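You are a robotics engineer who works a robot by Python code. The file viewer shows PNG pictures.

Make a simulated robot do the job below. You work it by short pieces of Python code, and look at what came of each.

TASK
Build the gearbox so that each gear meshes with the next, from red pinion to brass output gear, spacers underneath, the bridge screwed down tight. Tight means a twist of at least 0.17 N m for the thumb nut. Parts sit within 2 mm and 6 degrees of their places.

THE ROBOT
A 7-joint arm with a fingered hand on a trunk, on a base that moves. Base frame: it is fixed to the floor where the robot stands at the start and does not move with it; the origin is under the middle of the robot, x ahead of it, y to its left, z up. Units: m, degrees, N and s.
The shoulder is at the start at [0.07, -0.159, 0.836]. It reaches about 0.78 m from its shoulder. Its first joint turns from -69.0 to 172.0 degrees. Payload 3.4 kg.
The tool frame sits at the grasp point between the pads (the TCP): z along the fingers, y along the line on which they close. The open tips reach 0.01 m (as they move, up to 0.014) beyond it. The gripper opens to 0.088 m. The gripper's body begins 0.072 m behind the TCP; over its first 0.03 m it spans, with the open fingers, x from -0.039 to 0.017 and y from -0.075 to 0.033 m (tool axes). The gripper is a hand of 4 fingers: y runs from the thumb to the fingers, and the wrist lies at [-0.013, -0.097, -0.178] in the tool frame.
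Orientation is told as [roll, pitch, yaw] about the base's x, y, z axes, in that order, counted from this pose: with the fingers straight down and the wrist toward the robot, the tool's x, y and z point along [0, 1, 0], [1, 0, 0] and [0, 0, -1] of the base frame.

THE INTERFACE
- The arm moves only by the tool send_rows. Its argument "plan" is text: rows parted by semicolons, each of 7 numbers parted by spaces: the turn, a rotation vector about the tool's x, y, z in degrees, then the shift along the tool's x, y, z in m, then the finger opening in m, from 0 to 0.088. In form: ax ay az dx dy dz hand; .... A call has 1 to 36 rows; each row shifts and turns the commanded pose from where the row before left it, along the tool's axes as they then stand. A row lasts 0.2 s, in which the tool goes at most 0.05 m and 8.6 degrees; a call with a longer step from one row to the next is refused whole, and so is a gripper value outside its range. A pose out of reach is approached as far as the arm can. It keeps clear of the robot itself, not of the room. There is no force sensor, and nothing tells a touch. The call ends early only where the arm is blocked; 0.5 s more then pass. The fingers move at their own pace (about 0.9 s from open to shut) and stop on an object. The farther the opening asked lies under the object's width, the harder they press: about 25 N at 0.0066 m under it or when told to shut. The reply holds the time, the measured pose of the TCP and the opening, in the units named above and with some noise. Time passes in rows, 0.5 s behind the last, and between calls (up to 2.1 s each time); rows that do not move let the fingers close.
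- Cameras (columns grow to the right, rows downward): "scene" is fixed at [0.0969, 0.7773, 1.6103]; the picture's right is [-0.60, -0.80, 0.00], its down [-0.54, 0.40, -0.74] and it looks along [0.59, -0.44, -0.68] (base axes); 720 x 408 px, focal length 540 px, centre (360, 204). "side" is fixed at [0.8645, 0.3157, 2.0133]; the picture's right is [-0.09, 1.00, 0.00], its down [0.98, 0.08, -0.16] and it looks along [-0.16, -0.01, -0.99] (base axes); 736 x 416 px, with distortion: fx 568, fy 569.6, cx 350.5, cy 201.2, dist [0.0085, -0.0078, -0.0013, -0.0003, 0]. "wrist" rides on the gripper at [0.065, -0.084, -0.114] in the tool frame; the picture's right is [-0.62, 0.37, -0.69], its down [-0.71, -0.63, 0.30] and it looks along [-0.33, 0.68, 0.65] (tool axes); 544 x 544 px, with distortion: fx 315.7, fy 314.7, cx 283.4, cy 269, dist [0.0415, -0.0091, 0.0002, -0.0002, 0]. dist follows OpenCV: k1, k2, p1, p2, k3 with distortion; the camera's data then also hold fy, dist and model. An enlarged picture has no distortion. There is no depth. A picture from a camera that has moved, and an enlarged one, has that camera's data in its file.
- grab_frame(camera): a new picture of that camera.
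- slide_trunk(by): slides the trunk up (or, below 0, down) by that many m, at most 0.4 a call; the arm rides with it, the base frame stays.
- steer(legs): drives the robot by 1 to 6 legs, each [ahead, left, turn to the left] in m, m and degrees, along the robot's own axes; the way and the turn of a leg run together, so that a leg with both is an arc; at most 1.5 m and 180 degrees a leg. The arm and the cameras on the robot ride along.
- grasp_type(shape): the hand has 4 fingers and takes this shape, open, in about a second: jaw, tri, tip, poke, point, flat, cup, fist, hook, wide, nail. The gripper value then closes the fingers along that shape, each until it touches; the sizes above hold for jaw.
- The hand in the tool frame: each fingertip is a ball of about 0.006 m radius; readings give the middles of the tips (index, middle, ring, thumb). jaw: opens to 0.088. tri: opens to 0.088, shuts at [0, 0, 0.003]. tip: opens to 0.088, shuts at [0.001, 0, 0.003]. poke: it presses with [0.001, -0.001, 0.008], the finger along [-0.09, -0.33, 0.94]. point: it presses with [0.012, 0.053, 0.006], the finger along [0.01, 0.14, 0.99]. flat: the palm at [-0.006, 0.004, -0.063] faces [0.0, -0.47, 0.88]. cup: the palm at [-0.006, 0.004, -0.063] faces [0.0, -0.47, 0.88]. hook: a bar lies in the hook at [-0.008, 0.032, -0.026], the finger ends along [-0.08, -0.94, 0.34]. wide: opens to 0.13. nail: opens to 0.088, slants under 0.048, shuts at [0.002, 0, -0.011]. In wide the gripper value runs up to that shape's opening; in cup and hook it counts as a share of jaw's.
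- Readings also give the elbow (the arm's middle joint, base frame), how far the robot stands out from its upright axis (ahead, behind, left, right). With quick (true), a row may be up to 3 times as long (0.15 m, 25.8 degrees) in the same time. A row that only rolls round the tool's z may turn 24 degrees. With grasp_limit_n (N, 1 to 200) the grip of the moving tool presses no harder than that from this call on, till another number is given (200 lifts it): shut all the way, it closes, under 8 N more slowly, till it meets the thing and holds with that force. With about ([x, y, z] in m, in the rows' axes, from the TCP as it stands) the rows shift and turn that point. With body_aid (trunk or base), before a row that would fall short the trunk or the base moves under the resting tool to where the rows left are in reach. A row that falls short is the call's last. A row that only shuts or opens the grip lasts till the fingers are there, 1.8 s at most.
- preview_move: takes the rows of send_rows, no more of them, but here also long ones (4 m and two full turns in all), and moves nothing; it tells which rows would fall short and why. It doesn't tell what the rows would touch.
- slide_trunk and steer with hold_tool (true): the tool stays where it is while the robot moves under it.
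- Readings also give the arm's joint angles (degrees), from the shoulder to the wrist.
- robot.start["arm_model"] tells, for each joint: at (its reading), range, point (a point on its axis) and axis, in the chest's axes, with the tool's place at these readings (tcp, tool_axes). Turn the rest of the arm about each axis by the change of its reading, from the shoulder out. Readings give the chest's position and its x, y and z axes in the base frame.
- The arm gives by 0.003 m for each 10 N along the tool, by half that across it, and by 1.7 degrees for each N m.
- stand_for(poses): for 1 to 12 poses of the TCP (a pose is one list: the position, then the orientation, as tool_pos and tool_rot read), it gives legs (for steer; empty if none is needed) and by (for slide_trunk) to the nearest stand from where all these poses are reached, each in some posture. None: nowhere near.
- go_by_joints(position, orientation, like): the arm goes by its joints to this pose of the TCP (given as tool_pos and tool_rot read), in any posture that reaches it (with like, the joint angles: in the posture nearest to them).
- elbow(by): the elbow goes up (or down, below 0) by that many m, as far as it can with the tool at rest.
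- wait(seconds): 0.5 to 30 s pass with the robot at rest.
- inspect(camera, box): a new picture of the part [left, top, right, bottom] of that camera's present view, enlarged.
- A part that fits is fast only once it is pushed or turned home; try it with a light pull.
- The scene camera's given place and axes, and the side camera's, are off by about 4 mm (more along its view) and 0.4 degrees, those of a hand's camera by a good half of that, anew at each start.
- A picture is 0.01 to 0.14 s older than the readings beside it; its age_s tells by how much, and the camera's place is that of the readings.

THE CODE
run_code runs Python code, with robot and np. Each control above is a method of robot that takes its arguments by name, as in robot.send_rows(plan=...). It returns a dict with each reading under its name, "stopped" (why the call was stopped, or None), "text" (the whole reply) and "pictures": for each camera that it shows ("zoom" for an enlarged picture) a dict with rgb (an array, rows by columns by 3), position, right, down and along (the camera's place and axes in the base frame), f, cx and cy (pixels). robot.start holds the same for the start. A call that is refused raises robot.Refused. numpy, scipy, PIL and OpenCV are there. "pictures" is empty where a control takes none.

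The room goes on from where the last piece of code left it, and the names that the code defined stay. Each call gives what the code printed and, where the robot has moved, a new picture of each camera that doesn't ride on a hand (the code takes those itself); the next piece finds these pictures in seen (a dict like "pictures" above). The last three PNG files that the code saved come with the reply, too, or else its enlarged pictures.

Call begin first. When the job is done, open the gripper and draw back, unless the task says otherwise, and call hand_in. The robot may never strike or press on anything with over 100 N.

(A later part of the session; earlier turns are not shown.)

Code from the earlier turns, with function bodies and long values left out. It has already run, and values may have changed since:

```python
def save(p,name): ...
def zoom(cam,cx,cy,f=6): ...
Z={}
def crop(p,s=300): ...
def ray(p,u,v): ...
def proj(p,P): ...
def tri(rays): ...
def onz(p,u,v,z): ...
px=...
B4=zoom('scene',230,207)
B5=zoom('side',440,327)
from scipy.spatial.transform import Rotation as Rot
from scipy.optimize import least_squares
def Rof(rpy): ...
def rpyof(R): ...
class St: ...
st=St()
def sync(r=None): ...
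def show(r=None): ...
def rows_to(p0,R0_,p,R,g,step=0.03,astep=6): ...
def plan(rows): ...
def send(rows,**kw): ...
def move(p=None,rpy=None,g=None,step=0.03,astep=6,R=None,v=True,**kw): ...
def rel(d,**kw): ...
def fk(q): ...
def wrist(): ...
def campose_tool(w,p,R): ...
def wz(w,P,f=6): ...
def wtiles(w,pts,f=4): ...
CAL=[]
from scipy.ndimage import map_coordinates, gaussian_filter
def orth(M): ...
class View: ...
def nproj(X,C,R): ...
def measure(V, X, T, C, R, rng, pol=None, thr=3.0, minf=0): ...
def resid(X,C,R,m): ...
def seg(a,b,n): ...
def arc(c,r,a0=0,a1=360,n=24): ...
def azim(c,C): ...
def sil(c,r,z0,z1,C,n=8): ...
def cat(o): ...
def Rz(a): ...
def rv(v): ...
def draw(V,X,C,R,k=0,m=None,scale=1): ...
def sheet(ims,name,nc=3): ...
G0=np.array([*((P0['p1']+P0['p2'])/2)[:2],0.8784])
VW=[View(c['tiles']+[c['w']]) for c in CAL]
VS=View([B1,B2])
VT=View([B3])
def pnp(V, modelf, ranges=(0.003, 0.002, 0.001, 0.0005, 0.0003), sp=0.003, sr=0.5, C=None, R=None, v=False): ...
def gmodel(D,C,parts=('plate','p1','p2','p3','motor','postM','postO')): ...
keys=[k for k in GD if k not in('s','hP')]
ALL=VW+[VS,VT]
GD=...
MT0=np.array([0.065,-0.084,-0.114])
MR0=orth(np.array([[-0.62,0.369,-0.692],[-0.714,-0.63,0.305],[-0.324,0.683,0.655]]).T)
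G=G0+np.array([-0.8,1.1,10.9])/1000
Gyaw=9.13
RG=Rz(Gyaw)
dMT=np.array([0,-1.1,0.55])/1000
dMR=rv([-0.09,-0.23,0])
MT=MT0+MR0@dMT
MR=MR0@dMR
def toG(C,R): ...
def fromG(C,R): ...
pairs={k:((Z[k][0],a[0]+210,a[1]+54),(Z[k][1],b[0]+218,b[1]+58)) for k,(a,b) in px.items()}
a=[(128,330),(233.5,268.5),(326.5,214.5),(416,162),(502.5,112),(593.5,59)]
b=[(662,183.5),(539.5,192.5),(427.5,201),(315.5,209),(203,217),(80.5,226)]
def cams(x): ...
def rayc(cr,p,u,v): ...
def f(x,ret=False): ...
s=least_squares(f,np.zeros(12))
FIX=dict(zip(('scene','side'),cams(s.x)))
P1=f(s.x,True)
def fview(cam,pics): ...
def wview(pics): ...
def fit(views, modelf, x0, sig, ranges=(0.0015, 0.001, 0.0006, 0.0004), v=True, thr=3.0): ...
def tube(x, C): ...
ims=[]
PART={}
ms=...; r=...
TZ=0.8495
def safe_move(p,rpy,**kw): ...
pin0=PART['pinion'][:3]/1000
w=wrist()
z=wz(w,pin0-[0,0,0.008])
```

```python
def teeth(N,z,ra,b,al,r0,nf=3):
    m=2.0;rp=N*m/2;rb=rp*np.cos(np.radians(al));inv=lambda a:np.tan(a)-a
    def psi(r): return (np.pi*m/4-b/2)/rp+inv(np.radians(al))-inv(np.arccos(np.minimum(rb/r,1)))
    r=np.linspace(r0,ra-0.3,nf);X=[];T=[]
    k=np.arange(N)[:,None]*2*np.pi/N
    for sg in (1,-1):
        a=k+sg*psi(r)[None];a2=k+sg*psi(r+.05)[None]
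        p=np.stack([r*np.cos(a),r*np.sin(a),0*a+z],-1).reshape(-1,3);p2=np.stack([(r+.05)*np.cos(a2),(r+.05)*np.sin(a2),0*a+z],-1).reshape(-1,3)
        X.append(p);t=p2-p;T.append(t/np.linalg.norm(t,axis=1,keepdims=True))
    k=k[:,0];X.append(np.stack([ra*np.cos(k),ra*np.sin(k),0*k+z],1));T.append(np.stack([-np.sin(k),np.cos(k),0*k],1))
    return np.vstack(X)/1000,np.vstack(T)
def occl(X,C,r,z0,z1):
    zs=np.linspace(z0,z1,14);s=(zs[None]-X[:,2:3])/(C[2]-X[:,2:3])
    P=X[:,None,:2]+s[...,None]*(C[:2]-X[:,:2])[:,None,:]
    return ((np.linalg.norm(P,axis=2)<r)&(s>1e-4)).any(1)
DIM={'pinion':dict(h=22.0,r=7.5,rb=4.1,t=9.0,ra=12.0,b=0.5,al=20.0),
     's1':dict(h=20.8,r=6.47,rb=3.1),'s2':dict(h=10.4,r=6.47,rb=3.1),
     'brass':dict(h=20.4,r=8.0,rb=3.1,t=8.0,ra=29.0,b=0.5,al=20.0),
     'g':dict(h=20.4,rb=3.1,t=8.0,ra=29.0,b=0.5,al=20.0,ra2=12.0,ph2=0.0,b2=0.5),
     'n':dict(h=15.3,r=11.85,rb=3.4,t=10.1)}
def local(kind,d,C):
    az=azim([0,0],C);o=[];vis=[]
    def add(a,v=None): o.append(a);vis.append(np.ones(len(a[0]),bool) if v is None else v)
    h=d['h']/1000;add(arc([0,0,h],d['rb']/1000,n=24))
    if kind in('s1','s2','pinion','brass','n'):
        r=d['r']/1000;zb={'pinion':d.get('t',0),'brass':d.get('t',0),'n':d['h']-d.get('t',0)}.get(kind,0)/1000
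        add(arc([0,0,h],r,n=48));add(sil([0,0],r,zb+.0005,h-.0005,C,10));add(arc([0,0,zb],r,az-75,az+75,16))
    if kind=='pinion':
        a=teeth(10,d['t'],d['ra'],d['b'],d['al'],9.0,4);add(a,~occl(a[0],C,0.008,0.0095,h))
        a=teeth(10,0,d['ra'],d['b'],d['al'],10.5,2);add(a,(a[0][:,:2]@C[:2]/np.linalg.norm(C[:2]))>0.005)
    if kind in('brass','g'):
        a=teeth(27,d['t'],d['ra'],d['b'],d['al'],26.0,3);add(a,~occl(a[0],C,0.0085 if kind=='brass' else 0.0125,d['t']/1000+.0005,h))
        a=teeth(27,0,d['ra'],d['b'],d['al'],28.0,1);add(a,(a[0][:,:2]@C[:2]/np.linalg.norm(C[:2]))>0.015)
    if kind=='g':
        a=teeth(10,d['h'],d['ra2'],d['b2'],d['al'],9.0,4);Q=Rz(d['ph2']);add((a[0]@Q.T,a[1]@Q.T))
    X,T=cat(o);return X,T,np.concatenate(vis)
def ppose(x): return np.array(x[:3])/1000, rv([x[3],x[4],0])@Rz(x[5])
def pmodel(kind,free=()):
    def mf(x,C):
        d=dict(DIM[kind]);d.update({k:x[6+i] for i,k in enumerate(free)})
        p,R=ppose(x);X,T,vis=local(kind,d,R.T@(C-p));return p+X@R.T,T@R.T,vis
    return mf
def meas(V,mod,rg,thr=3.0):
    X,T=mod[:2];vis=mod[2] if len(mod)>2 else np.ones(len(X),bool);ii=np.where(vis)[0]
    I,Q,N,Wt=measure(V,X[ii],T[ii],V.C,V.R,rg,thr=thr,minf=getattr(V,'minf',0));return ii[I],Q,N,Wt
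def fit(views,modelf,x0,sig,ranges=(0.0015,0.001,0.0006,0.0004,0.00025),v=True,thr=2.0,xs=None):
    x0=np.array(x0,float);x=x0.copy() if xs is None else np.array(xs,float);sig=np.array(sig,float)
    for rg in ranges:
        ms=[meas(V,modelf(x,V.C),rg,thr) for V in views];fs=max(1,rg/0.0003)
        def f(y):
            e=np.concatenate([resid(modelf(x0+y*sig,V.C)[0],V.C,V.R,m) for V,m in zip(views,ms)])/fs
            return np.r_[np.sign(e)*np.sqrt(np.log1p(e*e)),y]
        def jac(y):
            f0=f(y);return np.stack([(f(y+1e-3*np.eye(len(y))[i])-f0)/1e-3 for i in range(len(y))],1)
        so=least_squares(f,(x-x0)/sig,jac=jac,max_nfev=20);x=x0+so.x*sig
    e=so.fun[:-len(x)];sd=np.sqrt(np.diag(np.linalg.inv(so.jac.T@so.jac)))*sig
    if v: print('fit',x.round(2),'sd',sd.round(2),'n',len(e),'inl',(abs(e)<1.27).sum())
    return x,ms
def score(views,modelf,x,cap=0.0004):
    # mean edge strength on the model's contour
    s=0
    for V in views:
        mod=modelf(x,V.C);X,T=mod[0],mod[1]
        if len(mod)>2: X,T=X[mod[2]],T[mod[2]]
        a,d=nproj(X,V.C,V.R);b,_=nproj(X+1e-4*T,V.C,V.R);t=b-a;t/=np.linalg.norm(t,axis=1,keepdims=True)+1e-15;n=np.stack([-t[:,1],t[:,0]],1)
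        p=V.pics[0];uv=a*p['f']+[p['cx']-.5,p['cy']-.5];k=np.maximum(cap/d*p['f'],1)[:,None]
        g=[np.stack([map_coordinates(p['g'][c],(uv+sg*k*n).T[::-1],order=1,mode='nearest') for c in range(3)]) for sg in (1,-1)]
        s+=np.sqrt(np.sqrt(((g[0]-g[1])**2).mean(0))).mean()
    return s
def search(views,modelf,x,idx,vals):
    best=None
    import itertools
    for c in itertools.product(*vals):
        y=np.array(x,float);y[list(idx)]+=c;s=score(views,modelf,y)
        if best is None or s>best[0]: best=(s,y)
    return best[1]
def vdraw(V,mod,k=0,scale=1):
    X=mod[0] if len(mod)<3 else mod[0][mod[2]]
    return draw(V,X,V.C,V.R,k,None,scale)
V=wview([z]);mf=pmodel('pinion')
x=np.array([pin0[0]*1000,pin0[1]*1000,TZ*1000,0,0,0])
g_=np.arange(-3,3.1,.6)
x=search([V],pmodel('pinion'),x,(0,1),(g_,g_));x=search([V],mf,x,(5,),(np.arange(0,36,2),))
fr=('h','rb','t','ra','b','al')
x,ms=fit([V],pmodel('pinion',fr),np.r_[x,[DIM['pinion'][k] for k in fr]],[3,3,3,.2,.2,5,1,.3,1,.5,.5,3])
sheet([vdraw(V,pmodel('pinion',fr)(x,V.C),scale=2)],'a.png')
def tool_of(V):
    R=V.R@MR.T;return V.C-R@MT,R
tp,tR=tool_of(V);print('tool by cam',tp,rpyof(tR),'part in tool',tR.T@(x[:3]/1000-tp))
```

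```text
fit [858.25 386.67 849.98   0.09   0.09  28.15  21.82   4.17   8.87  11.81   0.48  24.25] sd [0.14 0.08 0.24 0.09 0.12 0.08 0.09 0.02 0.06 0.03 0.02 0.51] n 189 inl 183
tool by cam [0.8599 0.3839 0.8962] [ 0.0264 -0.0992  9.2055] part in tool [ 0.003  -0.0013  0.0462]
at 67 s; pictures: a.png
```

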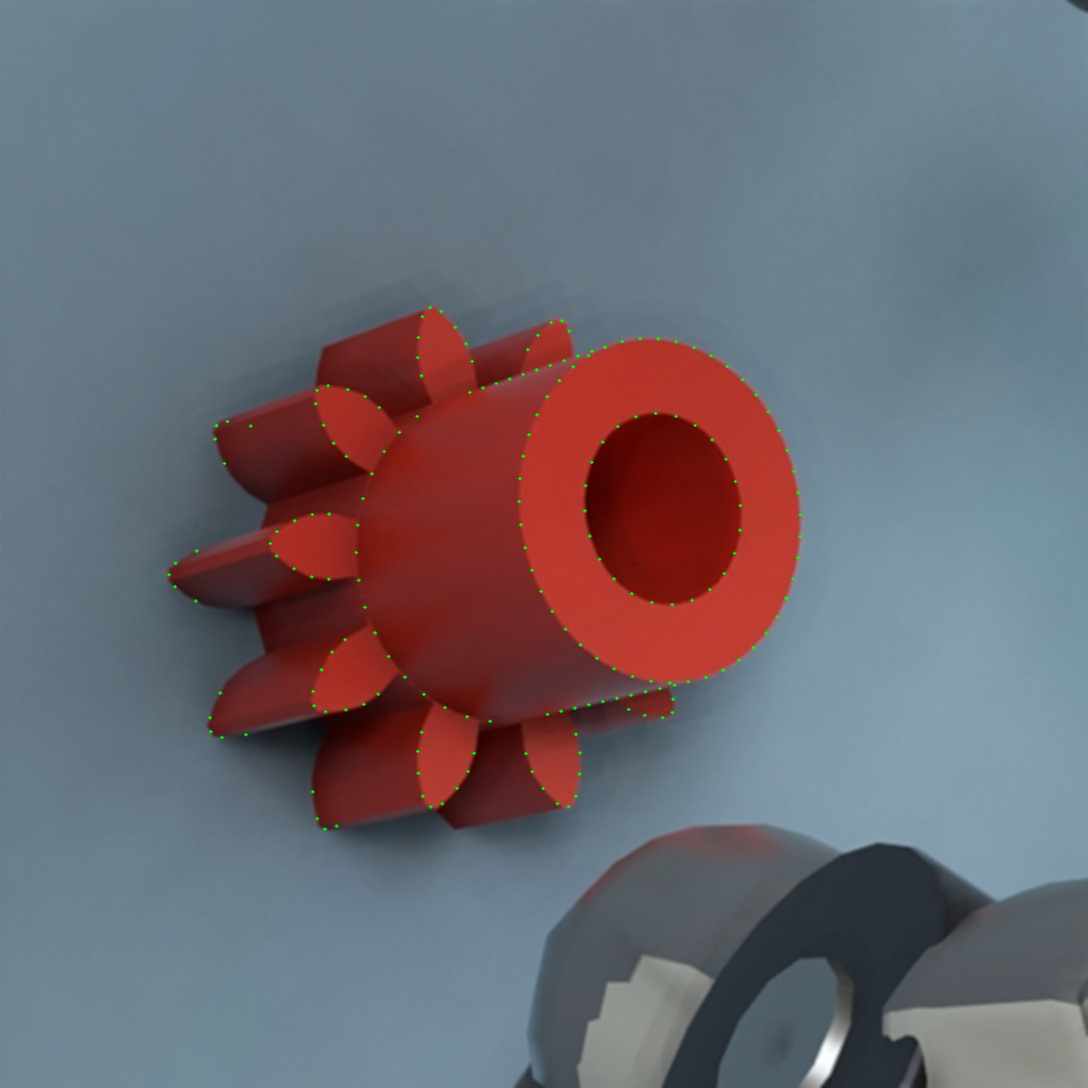

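```python
DIM['pinion'].update(h=21.85,rb=4.17,t=8.9,ra=11.82,b=0.48,al=24.5)
for k in('brass','g'): DIM[k].update(al=24.5,ra=28.8)
DIM['g']['ra2']=11.82
def trel(d,**kw): return move(st.p+st.R@np.array(d,float),**kw)
def x_to_pose(x): return ppose(x)
def pose_to_x(p,R):
    zax=R[:,2];ax=np.cross([0,0,1],zax);s=np.linalg.norm(ax);t=ax/s*np.degrees(np.arcsin(min(s,1))) if s>1e-9 else np.zeros(3)
    Q=rv(t).T@R;return np.r_[p*1000,t[:2],np.degrees(np.arctan2(Q[1,0],Q[0,0]))]
PER={'pinion':36,'brass':360/27,'g':360/27}
def look(kind,xg,f=6,srch=3,sig=(3,3,3,.3,.3,5),free=(),fsig=(),phase=False,name='a.png',w=None):
    w=w or wrist();c=np.array(xg[:3])/1000+[0,0,DIM[kind]['h']/2000]
    V=wview([wz(w,c,f)]);mf=pmodel(kind);x=np.array(xg[:6],float)
    if srch:
        g_=np.arange(-srch,srch+.01,.6);x=search([V],mf,x,(0,1),(g_,g_))
    if phase: x=search([V],mf,x,(5,),(np.arange(-.5,.5,1/16)*PER[kind],))
    mf=pmodel(kind,free);x,ms=fit([V],mf,np.r_[x,[DIM[kind][k] for k in free]],list(sig)+list(fsig),ranges=(0.001,0.0006,0.0004,0.00025))
    V.im=vdraw(V,mf(x,V.C));V.w=w
    if name: sheet([V.im,w['rgb']],name)
    tp,tR=tool_of(V);p,R=ppose(x);V.pt,V.Rt=tR.T@(p-tp),tR.T@R
    print('in tool mm',(V.pt*1000).round(2),'axis',np.degrees(-V.Rt[:2,2]).round(2))
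    return x,V
xp=x[:6].copy()
trel([0.003,-0.0023,0.01],g=0.032,step=0.01);trel([0,0,0.012],step=0.006);robot.wait(seconds=0.5)
xp,V=look('pinion',xp)
```

```text
t 67.5 pos [0.8555, 0.387, 0.8864] rot [0.1, 0.0, 9.2] gap 0.0314 | cmd [0.8546 0.3885 0.887 ] [0.  0.  9.1] | q [111.0, 45.2, 51.0, 73.2, -87.6, -38.8, 31.8] elb [0.5028, 0.2434, 1.1429] stop None
t 68.4 pos [0.8553, 0.3886, 0.8759] rot [0.1, 0.0, 9.2] gap 0.0326 | cmd [0.8546 0.3885 0.875 ] [0.  0.  9.1] | q [109.9, 44.7, 50.2, 73.2, -88.5, -37.2, 33.2] elb [0.5031, 0.2464, 1.1388] stop None
fit [857.8  384.51 851.17   0.19   0.15  28.19] sd [0.07 0.04 0.09 0.08 0.08 0.1 ] n 176 inl 172
in tool mm [-2.92  1.13 25.34] axis [ 0.1  -0.21]
at 69 s; pictures: scene, side, a.png
```

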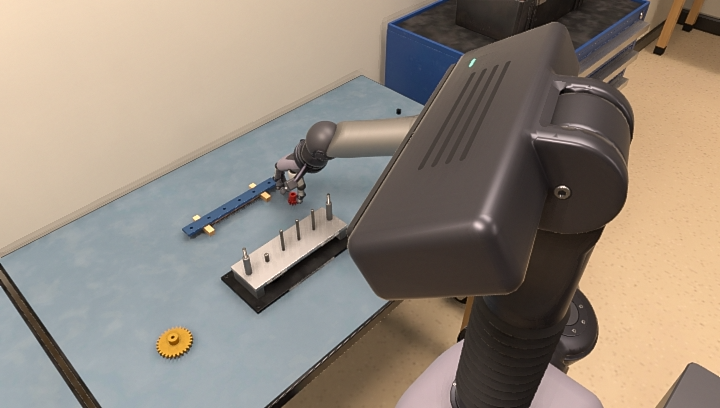

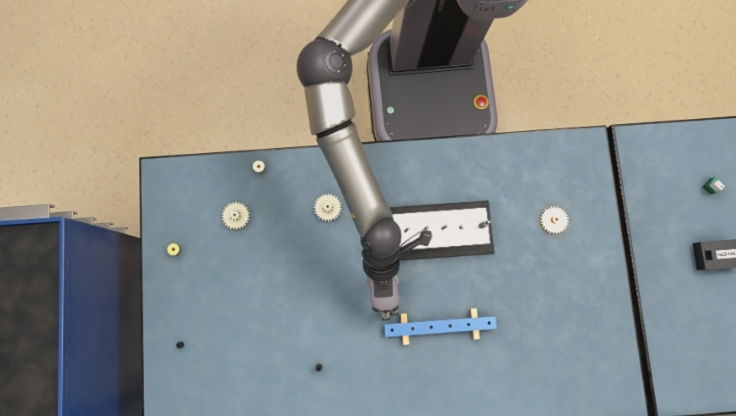

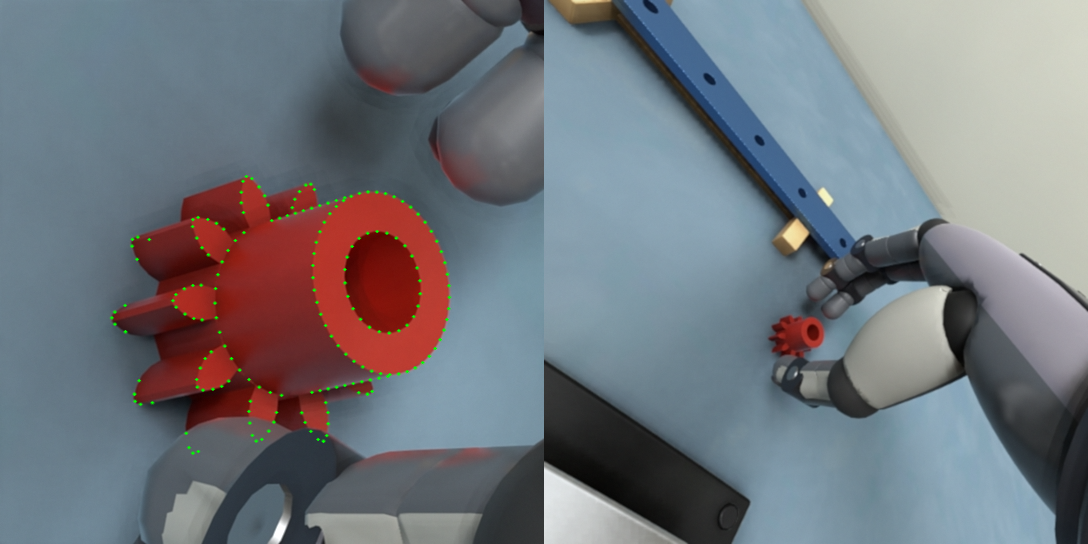

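```python
import io,contextlib
def quiet(f,*a,**k):
    with contextlib.redirect_stdout(io.StringIO()): return f(*a,**k)
trel([0,0,-0.012],step=0.006,v=False);robot.wait(seconds=0.5)
def probe(steps,ref=None):
    global xp
    for d in steps:
        if d is not None and any(d): r=trel(np.array(d)/1000,v=False)
        else: r=robot.wait(seconds=1.0)
        xp,V=quiet(look,'pinion',xp,name=None,sig=(3,3,3,.1,.1,5))
        cmd=st.R.T@(st.p-pin0)*1000;rd=st.R.T@(np.array(r['tool_pos'])-pin0)*1000;act=-V.pt*1000+[0,0,22.25]
        print(d,'cmd',cmd.round(2),'act-cmd',(act-cmd).round(2),'read-cmd',(rd-cmd).round(2),r['joint angles'],r['tool_rot'])
probe([None,None]+[[-1,0,0]]*4+[[1,0,0]]*4+[[0,1,0]]*3+[[0,-1,0]]*3+[[0,0,-1]]*3+[[0,0,1]]*3+[None])
```

```text
None cmd [  3.    -2.3  -15.25] act-cmd [-0.58  1.24  0.15] read-cmd [-0.34  1.1   0.5 ] [111.3, 44.9, 50.4, 73.3, -87.5, -38.5, 32.2] [0.1, 0.0, 9.2]
None cmd [  3.    -2.3  -15.25] act-cmd [-0.59  1.24  0.17] read-cmd [-0.34  1.1   0.5 ] [111.3, 44.9, 50.4, 73.3, -87.5, -38.5, 32.2] [0.1, 0.0, 9.2]
[-1, 0, 0] cmd [  2.    -2.3  -15.25] act-cmd [-0.48  1.9   0.3 ] read-cmd [-0.6  1.4  0.2] [111.1, 44.8, 50.5, 73.0, -87.2, -38.5, 31.8] [0.1, 0.0, 9.2]
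[-1, 0, 0] cmd [  1.    -2.3  -15.25] act-cmd [-0.34  1.53  0.56] read-cmd [1.29 1.54 0.2 ] [111.1, 45.0, 50.4, 73.1, -87.2, -38.4, 31.8] [0.1, 0.0, 9.2]
[-1, 0, 0] cmd [  0.    -2.3  -15.25] act-cmd [-0.94  1.58  0.55] read-cmd [-0.79  0.54 -0.3 ] [111.1, 45.1, 50.4, 72.9, -87.0, -38.4, 31.4] [0.1, 0.0, 9.2]
[-1, 0, 0] cmd [ -1.    -2.3  -15.25] act-cmd [-1.03  1.23  0.26] read-cmd [ 0.28  1.36 -0.5 ] [111.2, 45.3, 50.4, 73.0, -87.0, -38.4, 31.2] [0.1, 0.0, 9.2]
[1, 0, 0] cmd [  0.    -2.3  -15.25] act-cmd [-0.81  1.58  0.05] read-cmd [-1.03  1.41 -0.2 ] [111.2, 45.1, 50.4, 73.0, -87.0, -38.5, 31.4] [0.1, 0.0, 9.2]
[1, 0, 0] cmd [  1.    -2.3  -15.25] act-cmd [-1.75  1.36  0.27] read-cmd [-1.79  1.15  0.  ] [111.3, 45.1, 50.3, 73.1, -87.0, -38.4, 31.5] [0.1, 0.0, 9.2]
[1, 0, 0] cmd [  2.    -2.3  -15.25] act-cmd [-1.56  1.31  0.31] read-cmd [-0.28  0.03 -0.4 ] [111.3, 45.0, 50.2, 73.2, -87.2, -38.4, 31.8] [0.1, 0.0, 9.2]
[1, 0, 0] cmd [  3.    -2.3  -15.25] act-cmd [-1.71  0.86 -0.74] read-cmd [-0.51 -0.35 -0.5 ] [111.5, 45.0, 50.1, 73.4, -87.3, -38.5, 32.1] [0.1, 0.0, 9.2]
[0, 1, 0] cmd [  3.    -1.3  -15.25] act-cmd [-1.89  1.13  0.27] read-cmd [-1.89  0.96 -0.2 ] [111.2, 44.8, 50.3, 72.9, -87.0, -38.4, 31.7] [0.1, 0.0, 9.2]
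[0, 1, 0] cmd [  3.    -0.3  -15.25] act-cmd [-1.58  0.96  0.27] read-cmd [-1.33  1.47  1.  ] [111.1, 44.6, 50.3, 72.6, -86.8, -38.4, 31.5] [0.1, 0.0, 9.2]
[0, 1, 0] cmd [  3.     0.7  -15.25] act-cmd [-1.44  1.75  0.44] read-cmd [-0.64  1.9   0.5 ] [110.8, 44.2, 50.5, 71.9, -86.4, -38.4, 31.1] [0.1, 0.0, 9.2]
[0, -1, 0] cmd [  3.    -0.3  -15.25] act-cmd [-1.17  1.26 -0.29] read-cmd [-0.77  0.55 -1.  ] [111.1, 44.5, 50.3, 72.5, -86.7, -38.4, 31.5] [0.1, 0.0, 9.2]
[0, -1, 0] cmd [  3.    -1.3  -15.25] act-cmd [-1.27  0.95 -0.17] read-cmd [-1.06  0.18  0.4 ] [111.4, 44.7, 50.1, 73.0, -86.9, -38.3, 31.8] [0.1, 0.0, 9.2]
[0, -1, 0] cmd [  3.    -2.3  -15.25] act-cmd [-0.86  1.64  0.12] read-cmd [-0.59  0.75  0.5 ] [111.4, 44.8, 50.0, 73.2, -87.1, -38.3, 32.1] [0.1, 0.0, 9.2]
[0, 0, -1] cmd [  3.    -2.3  -16.25] act-cmd [-0.94  1.57  0.45] read-cmd [-1.68  1.29  0.2 ] [111.5, 44.8, 50.0, 73.2, -87.0, -38.4, 32.0] [0.1, 0.0, 9.2]
[0, 0, -1] cmd [  3.    -2.3  -17.25] act-cmd [-1.69  1.31  0.08] read-cmd [-2.22  0.19 -0.6 ] [111.7, 44.9, 50.0, 73.3, -87.0, -38.5, 31.8] [0.1, 0.0, 9.2]
[0, 0, -1] cmd [  3.    -2.3  -18.25] act-cmd [-1.75  0.8  -0.56] read-cmd [ 0.01  0.85 -0.4 ] [112.0, 45.0, 50.0, 73.5, -86.9, -38.7, 31.8] [0.1, 0.0, 9.2]
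[0, 0, 1] cmd [  3.    -2.3  -17.25] act-cmd [-1.14  0.51 -0.65] read-cmd [-0.62 -0.27 -0.7 ] [112.0, 45.0, 49.9, 73.6, -87.1, -38.6, 32.1] [0.1, 0.0, 9.2]
[0, 0, 1] cmd [  3.    -2.3  -16.25] act-cmd [-0.81  1.15 -0.21] read-cmd [ 0.04  1.26 -0.4 ] [111.7, 44.8, 49.8, 73.4, -87.0, -38.4, 32.1] [0.1, 0.0, 9.2]
[0, 0, 1] cmd [  3.    -2.3  -15.25] act-cmd [-0.06  0.74 -0.13] read-cmd [ 0.31 -0.42  0.3 ] [110.7, 45.4, 51.7, 73.6, -88.5, -39.2, 32.5] [0.1, 0.0, 9.2]
None cmd [  3.    -2.3  -15.25] act-cmd [-0.39  0.79  0.31] read-cmd [-0.   -0.37  0.6 ] [110.7, 45.4, 51.7, 73.5, -88.5, -39.2, 32.4] [0.1, 0.0, 9.2]
at 85 s; pictures: scene, side, 214_zoom.png, 217_zoom.png, 220_zoom.png
```

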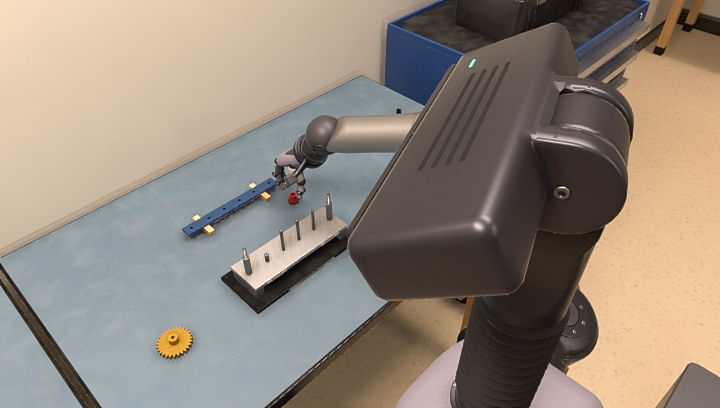

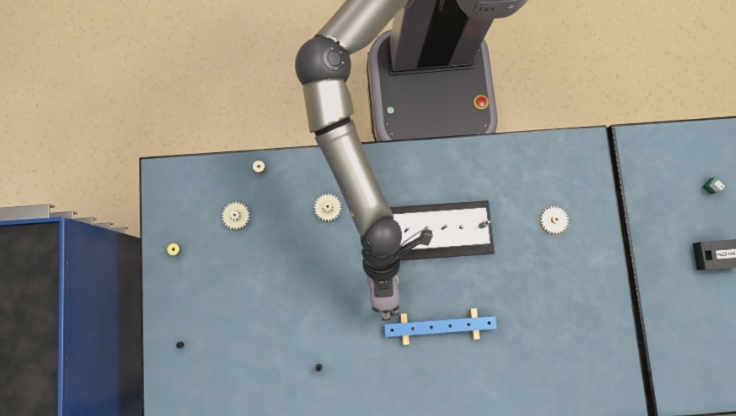

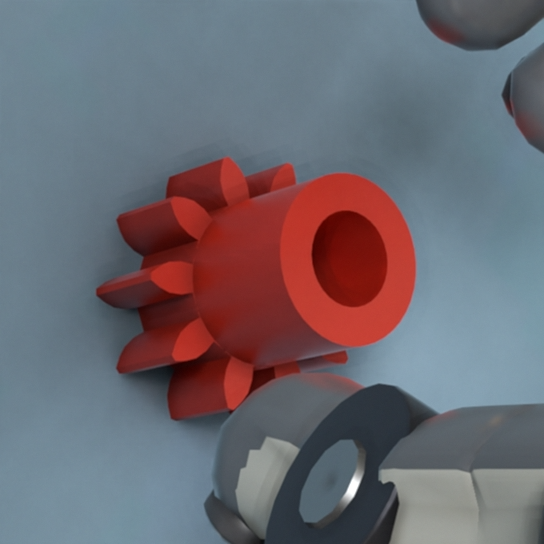

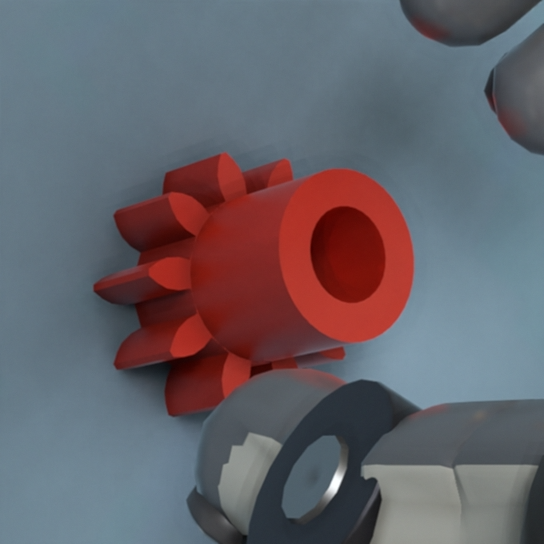

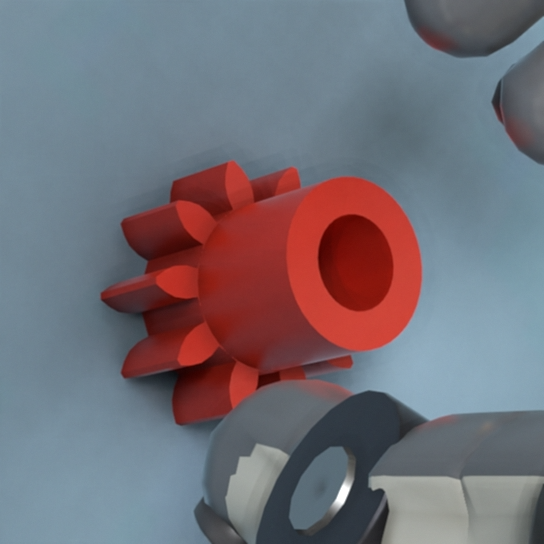

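```python
def servo(kind,x,tgt,tol=0.6,n=6,f=6,**kw):
    tgt=np.array(tgt,float)
    for i in range(n):
        x,V=quiet(look,kind,x,f=f,**kw);e=V.pt*1000-tgt;print('  servo err',e.round(2),'x',x.round(2))
        if np.abs(e).max()<tol or i==n-1: break
        trel(e/1000*(1 if np.abs(e).max()>1.5 else 0.8),step=0.004,v=False)
    return x,V
xp,V=servo('pinion',xp,[0,1,26],tol=0.8)
xp,V=servo('pinion',xp,[0,1,20.3])
r=move(g=0.0,grasp_limit_n=10);r=robot.wait(seconds=1);print(r['text'])
xp2,V=look('pinion',xp,sig=(3,3,3,3,3,10))
```

```text
Traceback (most recent call last):
  File "code18", line 9, in <module>
    xp,V=servo('pinion',xp,[0,1,26],tol=0.8)
         ~~~~~^^^^^^^^^^^^^^^^^^^^^^^^^^^^^^
  File "code18", line 5, in servo
    x,V=quiet(look,kind,x,f=f,**kw);e=V.pt*1000-tgt;print('  servo err',e.round(2),'x',x.round(2))
        ~~~~~^^^^^^^^^^^^^^^^^^^^^^
TypeError: quiet() got multiple values for argument 'f'
at 85 s; pictures: none, as the robot has not moved
```

```python
def quiet(fn_,*a,**k):
    with contextlib.redirect_stdout(io.StringIO()): return fn_(*a,**k)
xp,V=servo('pinion',xp,[0,1,26],tol=0.8)
xp,V=servo('pinion',xp,[0,1,20.3])
r=move(g=0.0,grasp_limit_n=10);r=robot.wait(seconds=1);print(r['text'])
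xp2,V=look('pinion',xp,sig=(3,3,3,3,3,10))
```

```text
servo err [-2.61  0.46 11.13] x [857.85 386.83 849.68   0.1    0.19  28.27]
  servo err [ 0.32 -0.4   0.62] x [857.21 385.63 849.99   0.14   0.13  28.24]
  servo err [ 0.35 -0.47  6.19] x [857.13 385.65 850.12   0.14   0.11  28.24]
  servo err [-0.48 -0.26 -0.68] x [858.72 387.02 850.53   0.08   0.13  28.38]
  servo err [-0.23 -0.55 -0.41] x [858.7  387.11 850.37   0.09   0.12  28.4 ]
t 88.8 pos [0.8552, 0.3866, 0.8706] rot [0.1, 0.0, 9.2] gap 0.0091 | cmd [0.8548 0.3858 0.8702] [0.  0.  9.1] | q [108.8, 44.9, 50.8, 72.6, -88.8, -36.9, 32.7] elb [0.5035, 0.2471, 1.1373] stop None
time: 89.8
tool_pos: [0.8554, 0.3864, 0.8704]
tool_rot: [0.1, 0.0, 9.2]
finger_gap: 0.0091
shape: tri
fingertips: [[0.0077, 0.0088, 0.0026], [-0.0083, 0.007, 0.0023], [-0.0214, -0.0045, -0.0543], [0.0004, -0.0123, 0.0024]]
joint angles: [108.8, 44.9, 50.8, 72.5, -88.7, -36.9, 32.7]
elbow: [0.5035, 0.2471, 1.1373]
trunk travel left (down, up): [-0.708, 0.132]
robot x, y, heading: [0.1715, 0.5323, 10.0]
stands out: [0.69, 0.246, 0.25, 0.415]
chest position: [0.1732, 0.5306, 1.0856]
chest axes: [[0.9847, 0.1741, -0.0009], [-0.1741, 0.9847, 0.0014], [0.0011, -0.0012, 1.0]]
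fit [857.03 387.31 850.87  -0.41   0.74  29.59] sd [0.14 0.07 0.15 0.14 0.16 0.24] n 101 inl 90
in tool mm [ 0.47 -1.22 19.39] axis [-0.31 -0.86]
at 90 s; pictures: scene, side, a.png
```

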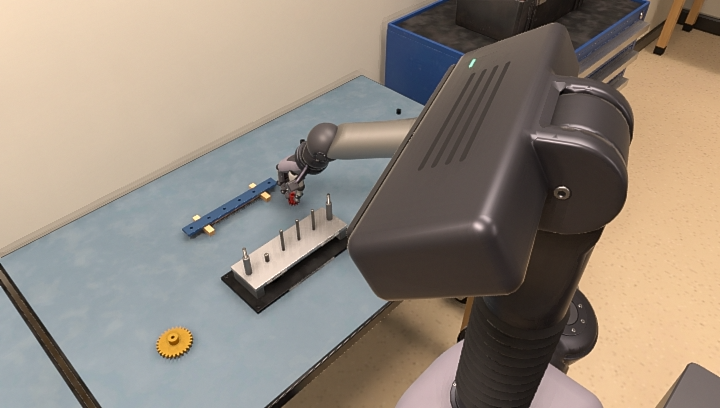

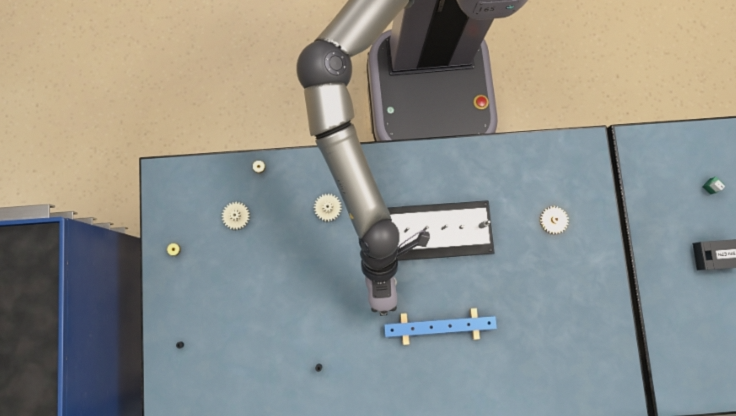

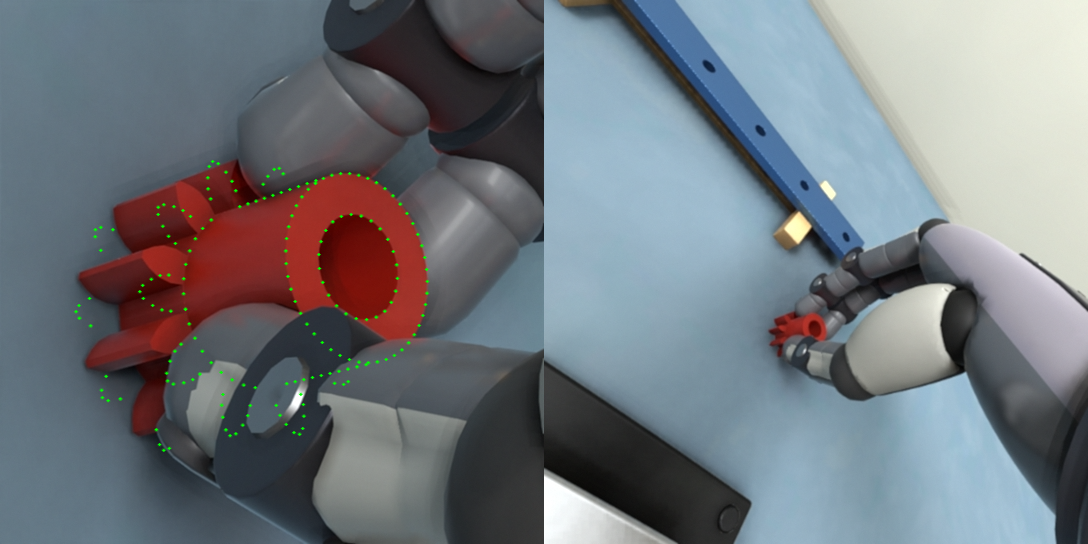

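```python
Hp,HR=V.pt.copy(),V.Rt.copy()
rel([0,0,0.016],step=0.004);rel([0,0,0.10],step=0.02)
def gpt(name,z=0):
    y={'motor':55.5,'p1':18.5,'p2':-18.5,'p3':-55.5,'postM':96,'postO':-96}[name];return np.array([0,y/1000,z/1000])
def gw(name,z=0): return G+RG@gpt(name,z)
safe_move(gw('motor',100),[0,0,55],step=0.02);robot.wait(seconds=0.5)
def held(kind,Hp,HR,w=None,phase=True,srch=1.8,sig=(2,2,2,3,3,10),**kw):
    w=w or wrist();V0=wview([w]);tp,tR=tool_of(V0)
    return look(kind,pose_to_x(tp+tR@Hp,tR@HR),w=w,phase=phase,srch=srch,sig=sig,**kw)
x,V=held('pinion',Hp,HR);Hp,HR=V.pt.copy(),V.Rt.copy()
def fzoom(cam,P,f=6):
    p=robot.start['pictures'][cam];C,R=FIX[cam];a,_=nproj(np.array([P]),C,R);u,v=a[0]*p['f']+[p['cx'],p['cy']];return zoom(cam,u,v,f)
zs=fzoom('scene',x[:3]/1000-[0,0,0.02]);Vs=fview('scene',[zs]);sheet([vdraw(Vs,pmodel('pinion')(x,Vs.C),scale=2)],'b.png')
```

```text
t 91.0 pos [0.8576, 0.3852, 0.8873] rot [0.1, 0.0, 9.2] gap 0.0081 | cmd [0.8548 0.3858 0.8862] [0.  0.  9.1] | q [110.5, 45.1, 51.3, 72.3, -87.0, -38.7, 30.9] elb [0.5038, 0.2457, 1.144] stop None
t 92.5 pos [0.858, 0.3861, 0.9873] rot [0.1, 0.0, 9.2] gap 0.0081 | cmd [0.8548 0.3858 0.9862] [0.  0.  9.1] | q [119.6, 44.5, 55.3, 69.6, -80.4, -51.0, 24.2] elb [0.4929, 0.2465, 1.177] stop None
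t 95.0 pos [0.7129, 0.5232, 0.99] rot [0.2, -0.1, 55.0] gap 0.0081 | cmd [0.7121 0.5252 0.9893] [ 0.  0. 55.] | q [120.6, 52.2, 65.5, 100.5, -71.1, -50.2, -1.4] elb [0.4693, 0.2188, 1.1758] stop None
fit [712.19 521.32 971.26  -0.61   2.49  58.96] sd [0.08 0.05 0.11 0.13 0.1  0.17] n 132 inl 116
in tool mm [ 0.82 -1.56 19.56] axis [ 1.44 -1.99]
at 96 s; pictures: scene, side, a.png, b.png
```

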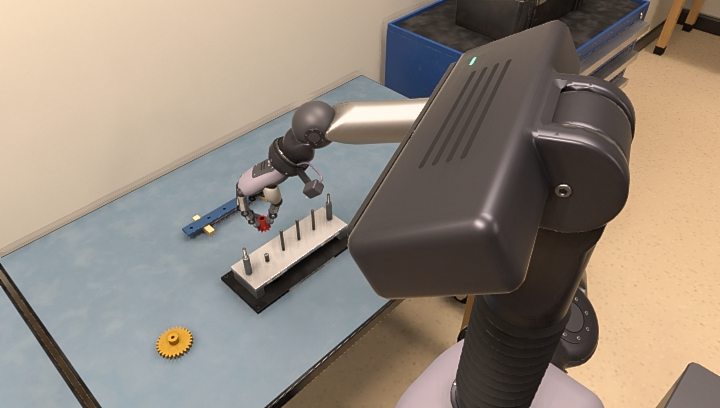

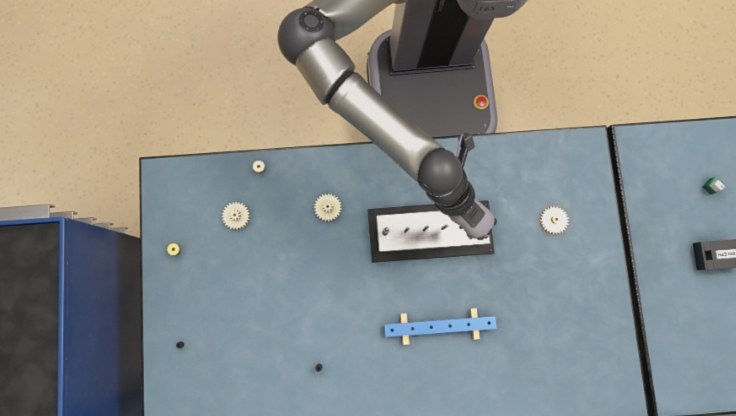

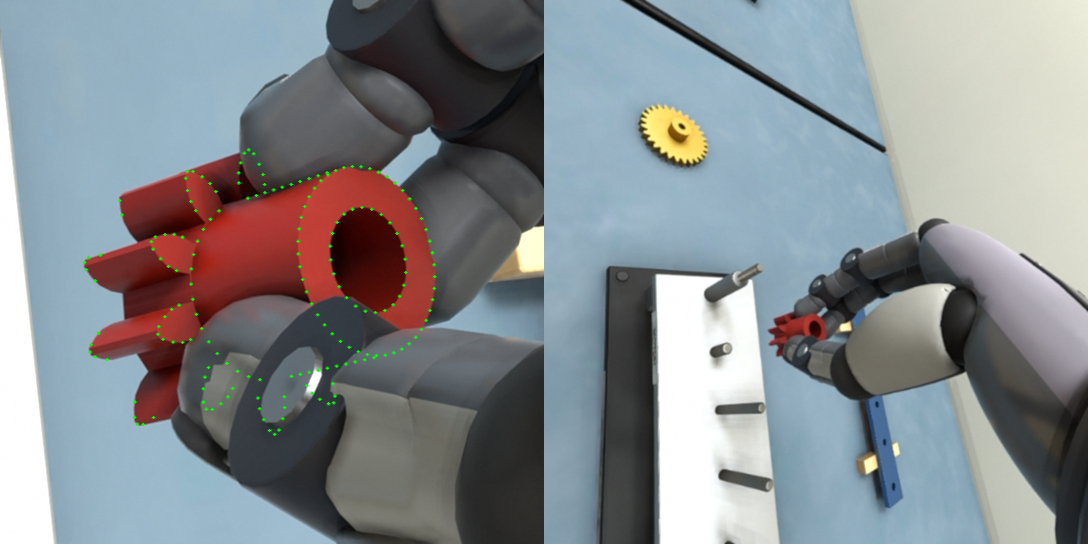

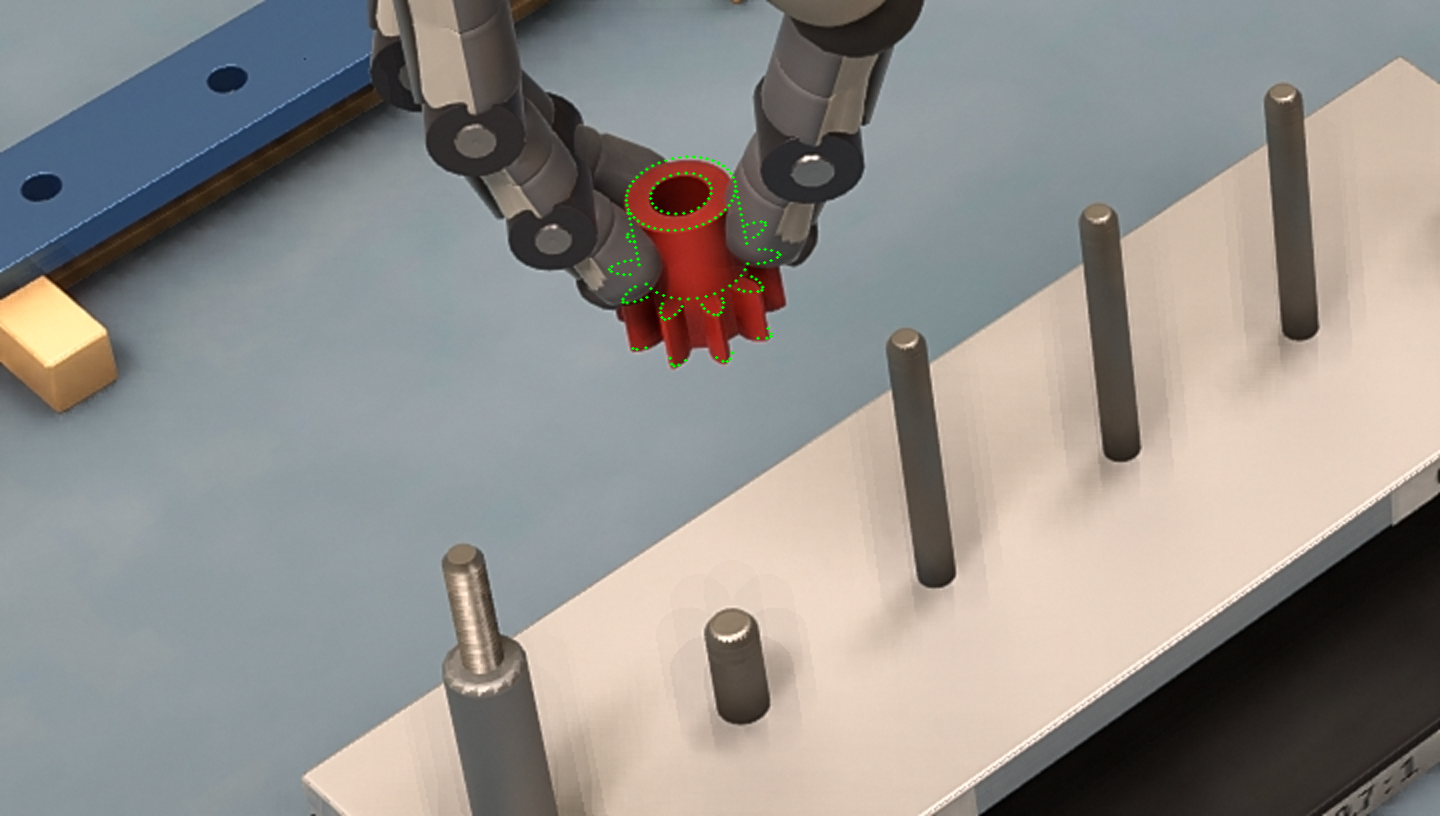

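```python
GPARTS=['plate','p1','p2','p3','motor','postM','postO']
def gmodelW(x,C):
    X,T=gmodel(GD,RG.T@(C-G),GPARTS);return G+X@RG.T,T@RG.T
def pnpV(V,modelf=None,ranges=(0.002,0.0012,0.0007,0.0004,0.0003),sp=1.5,sr=0.2,v=True):
    modelf=modelf or gmodelW
    C0,R0_=V.C.copy(),V.R.copy();x=np.zeros(6)
    for rg in ranges:
        mod=modelf(None,V.C);m=meas(V,mod,rg,2.5);fs=max(1,rg/0.0003);X=mod[0]
        def f(x):
            e=resid(X,C0+x[:3]/1000,rv(x[3:])@R0_,m)/fs
            return np.r_[np.sign(e)*np.sqrt(np.log1p(e*e)),x[:3]/sp,x[3:]/sr]
        so=least_squares(f,x);x=so.x;V.C,V.R=C0+x[:3]/1000,rv(x[3:])@R0_
    e=so.fun[:-6];V.pq=((abs(e)<1.27).sum(),len(e))
    if v: print('  pnp',x.round(2),'inl',V.pq)
    V.pm=m;return V
def gobs(kind,pin,Hp,HR,scene=False,phase=False,srch=0,f=6,sig=(2,2,2,3,3,10),name='a.png',v=True,extra=(),free=(),fsig=()):
    w=wrist();V0=wview([w]);tp,tR=tool_of(V0);xg=pose_to_x(tp+tR@Hp,tR@HR)
    c=xg[:3]/1000+[0,0,DIM[kind]['h']/2000-0.003]
    pics=[wz(w,c,f),wz(w,gw(pin,15),2.2)]+[wz(w,P,3) for P in extra]
    V=wview(pics+[w]);pnpV(V,v=v)
    tp,tR=tool_of(V);xg=pose_to_x(tp+tR@Hp,tR@HR);mf=pmodel(kind);x=xg.copy()
    V.minf=1000
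    if srch: g_=np.arange(-srch,srch+.01,.5);x=search([V],mf,x,(0,1,2),(g_,g_,[0]))
    if phase: x=search([V],mf,x,(5,),(np.arange(-.5,.5,1/16)*PER[kind],))
    vs=[V]
    if scene: Vs=fview('scene',[fzoom('scene',c)]);vs.append(Vs)
    mf=pmodel(kind,free);ex=[DIM[kind][k] for k in free]
    x,ms=fit(vs,mf,np.r_[xg[:5],x[5],ex],list(sig)+list(fsig),ranges=(0.0008,0.0005,0.0003,0.00025),xs=np.r_[x,ex],v=v)
    p,R=ppose(x);V.pt,V.Rt=tR.T@(p-tp),tR.T@R;V.tp,V.tR=tp,tR;V.x=x;V.p,V.Rp=p,R
    V.e=(RG.T@(p-gw(pin)))*1000;V.tilt=np.degrees(RG.T@R[:,2])[:2];V.ph=x[5]-Gyaw
    print(f'  {kind} vs {pin}: e',V.e.round(2),'tilt',V.tilt.round(2),'ph',round(V.ph,1),'| in tool',(V.pt*1000).round(2),np.degrees(-V.Rt[:2,2]).round(1),'inl',V.pq)
    if name:
        mod=mf(x,V.C);X=np.vstack([mod[0][mod[2]],gmodelW(None,V.C)[0]])
        ims=[draw(V,X,V.C,V.R,0),draw(V,X,V.C,V.R,len(V.pics)-2)]
        if scene: ims.append(vdraw(Vs,mf(x,Vs.C))[:,90:630])
        sheet(ims,name)
    return V
def goto_part(V,pin,z,ph=None,level=True,gain=1.0,step=0.01,off=(0,0),astep=3,**kw):
    # move so that the held part's bottom centre is z mm over the plate on the pin's axis
    dR=np.eye(3)
    if level:
        a=np.cross(V.Rp[:,2],[0,0,1]);dR=Rot.from_rotvec(a).as_matrix()
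    if ph is not None: dR=Rz(ph-V.ph)@dR
    tgt=gw(pin,z)+RG@np.array([off[0],off[1],0])/1000
    newtp=tgt+dR@(V.tp-V.p);d=newtp-V.tp
    d[:2]*=gain
    return move(st.p+d,R=dR@st.R,step=step,astep=astep,v=False,**kw)
V=gobs('pinion','motor',Hp,HR,scene=True);Hp,HR=V.pt,V.Rt
```

```text
pnp [-0.76  0.67 -1.59  0.02 -0.2  -0.05] inl (np.int64(235), 252)
fit [711.82 521.88 970.17  -0.61   2.26  58.83] sd [0.05 0.04 0.06 0.13 0.09 0.17] n 178 inl 150
  pinion vs motor: e [-0.78 -3.27 80.87] tilt [2.32 0.24] ph 49.7 | in tool [ 0.86 -1.67 19.41] [ 1.4 -2. ] inl (np.int64(235), 252)
at 96 s; pictures: a.png
```

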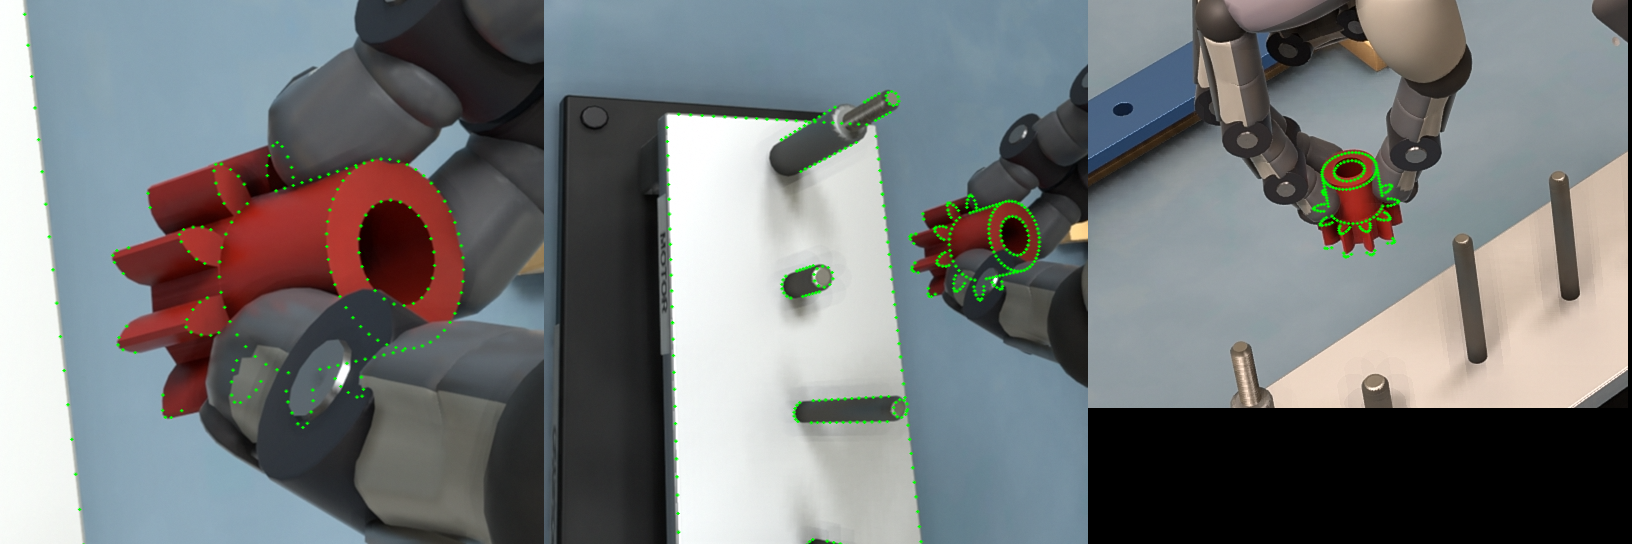

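```python
goto_part(V,'motor',80,ph=V.ph-44,astep=6);show()
V=gobs('pinion','motor',Hp,HR,name=None);Hp,HR=V.pt,V.Rt
goto_part(V,'motor',40);show()
V=gobs('pinion','motor',Hp,HR,name=None);Hp,HR=V.pt,V.Rt
goto_part(V,'motor',23,step=0.005);show()
V=gobs('pinion','motor',Hp,HR,scene=True);Hp,HR=V.pt,V.Rt
```

```text
t 97.6 pos [0.7127, 0.5275, 0.9894] rot [-1.6, -1.7, 11.2] gap 0.0081 | cmd [0.7117 0.5276 0.9885] [-1.5 -1.8 11. ] | q [132.7, 42.3, 53.6, 111.2, -100.6, -58.2, 69.2] elb [0.4716, 0.2501, 1.2223] stop None
  pnp [-1.68  0.11 -0.24  0.04 -0.15  0.04] inl (np.int64(343), 358)
fit [711.29 526.53 969.06   0.03   0.32  14.46] sd [0.09 0.05 0.1  0.11 0.12 0.18] n 129 inl 112
  pinion vs motor: e [-0.57  1.41 79.76] tilt [ 0.31 -0.08] ph 5.3 | in tool [ 0.86 -1.66 19.53] [ 1.7 -2.1] inl (np.int64(343), 358)
t 99.0 pos [0.7129, 0.5269, 0.9507] rot [-1.6, -2.2, 11.3] gap 0.0081 | cmd [0.7124 0.5263 0.9487] [-1.6 -2.1 11. ] | q [128.5, 42.3, 51.6, 113.0, -108.3, -55.4, 74.9] elb [0.4831, 0.253, 1.2105] stop None
  pnp [-0.55  1.22 -1.37 -0.   -0.21  0.03] inl (np.int64(300), 324)
fit [713.23 526.12 929.37   0.23  -0.27  14.35] sd [0.09 0.05 0.1  0.1  0.12 0.17] n 133 inl 116
  pinion vs motor: e [ 1.28  0.69 40.07] tilt [-0.3  -0.19] ph 5.2 | in tool [ 0.88 -1.64 19.52] [ 1.8 -2.1] inl (np.int64(300), 324)
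t 100.3 pos [0.7121, 0.5239, 0.9308] rot [-1.7, -1.5, 11.2] gap 0.0081 | cmd [0.7113 0.5255 0.9317] [-1.8 -1.8 11. ] | q [127.0, 42.2, 50.2, 113.5, -110.7, -54.4, 76.6] elb [0.4841, 0.2503, 1.2079] stop None
  pnp [-0.87 -0.1   0.32 -0.11 -0.07 -0.12] inl (np.int64(275), 301)
fit [711.39 522.99 911.18  -0.09   0.23  14.31] sd [0.09 0.05 0.1  0.1  0.12 0.17] n 194 inl 164
  pinion vs motor: e [-1.03 -2.1  21.88] tilt [0.24 0.05] ph 5.2 | in tool [ 0.93 -1.67 19.44] [ 1.8 -2. ] inl (np.int64(275), 301)
at 100 s; pictures: scene, side, a.png
```

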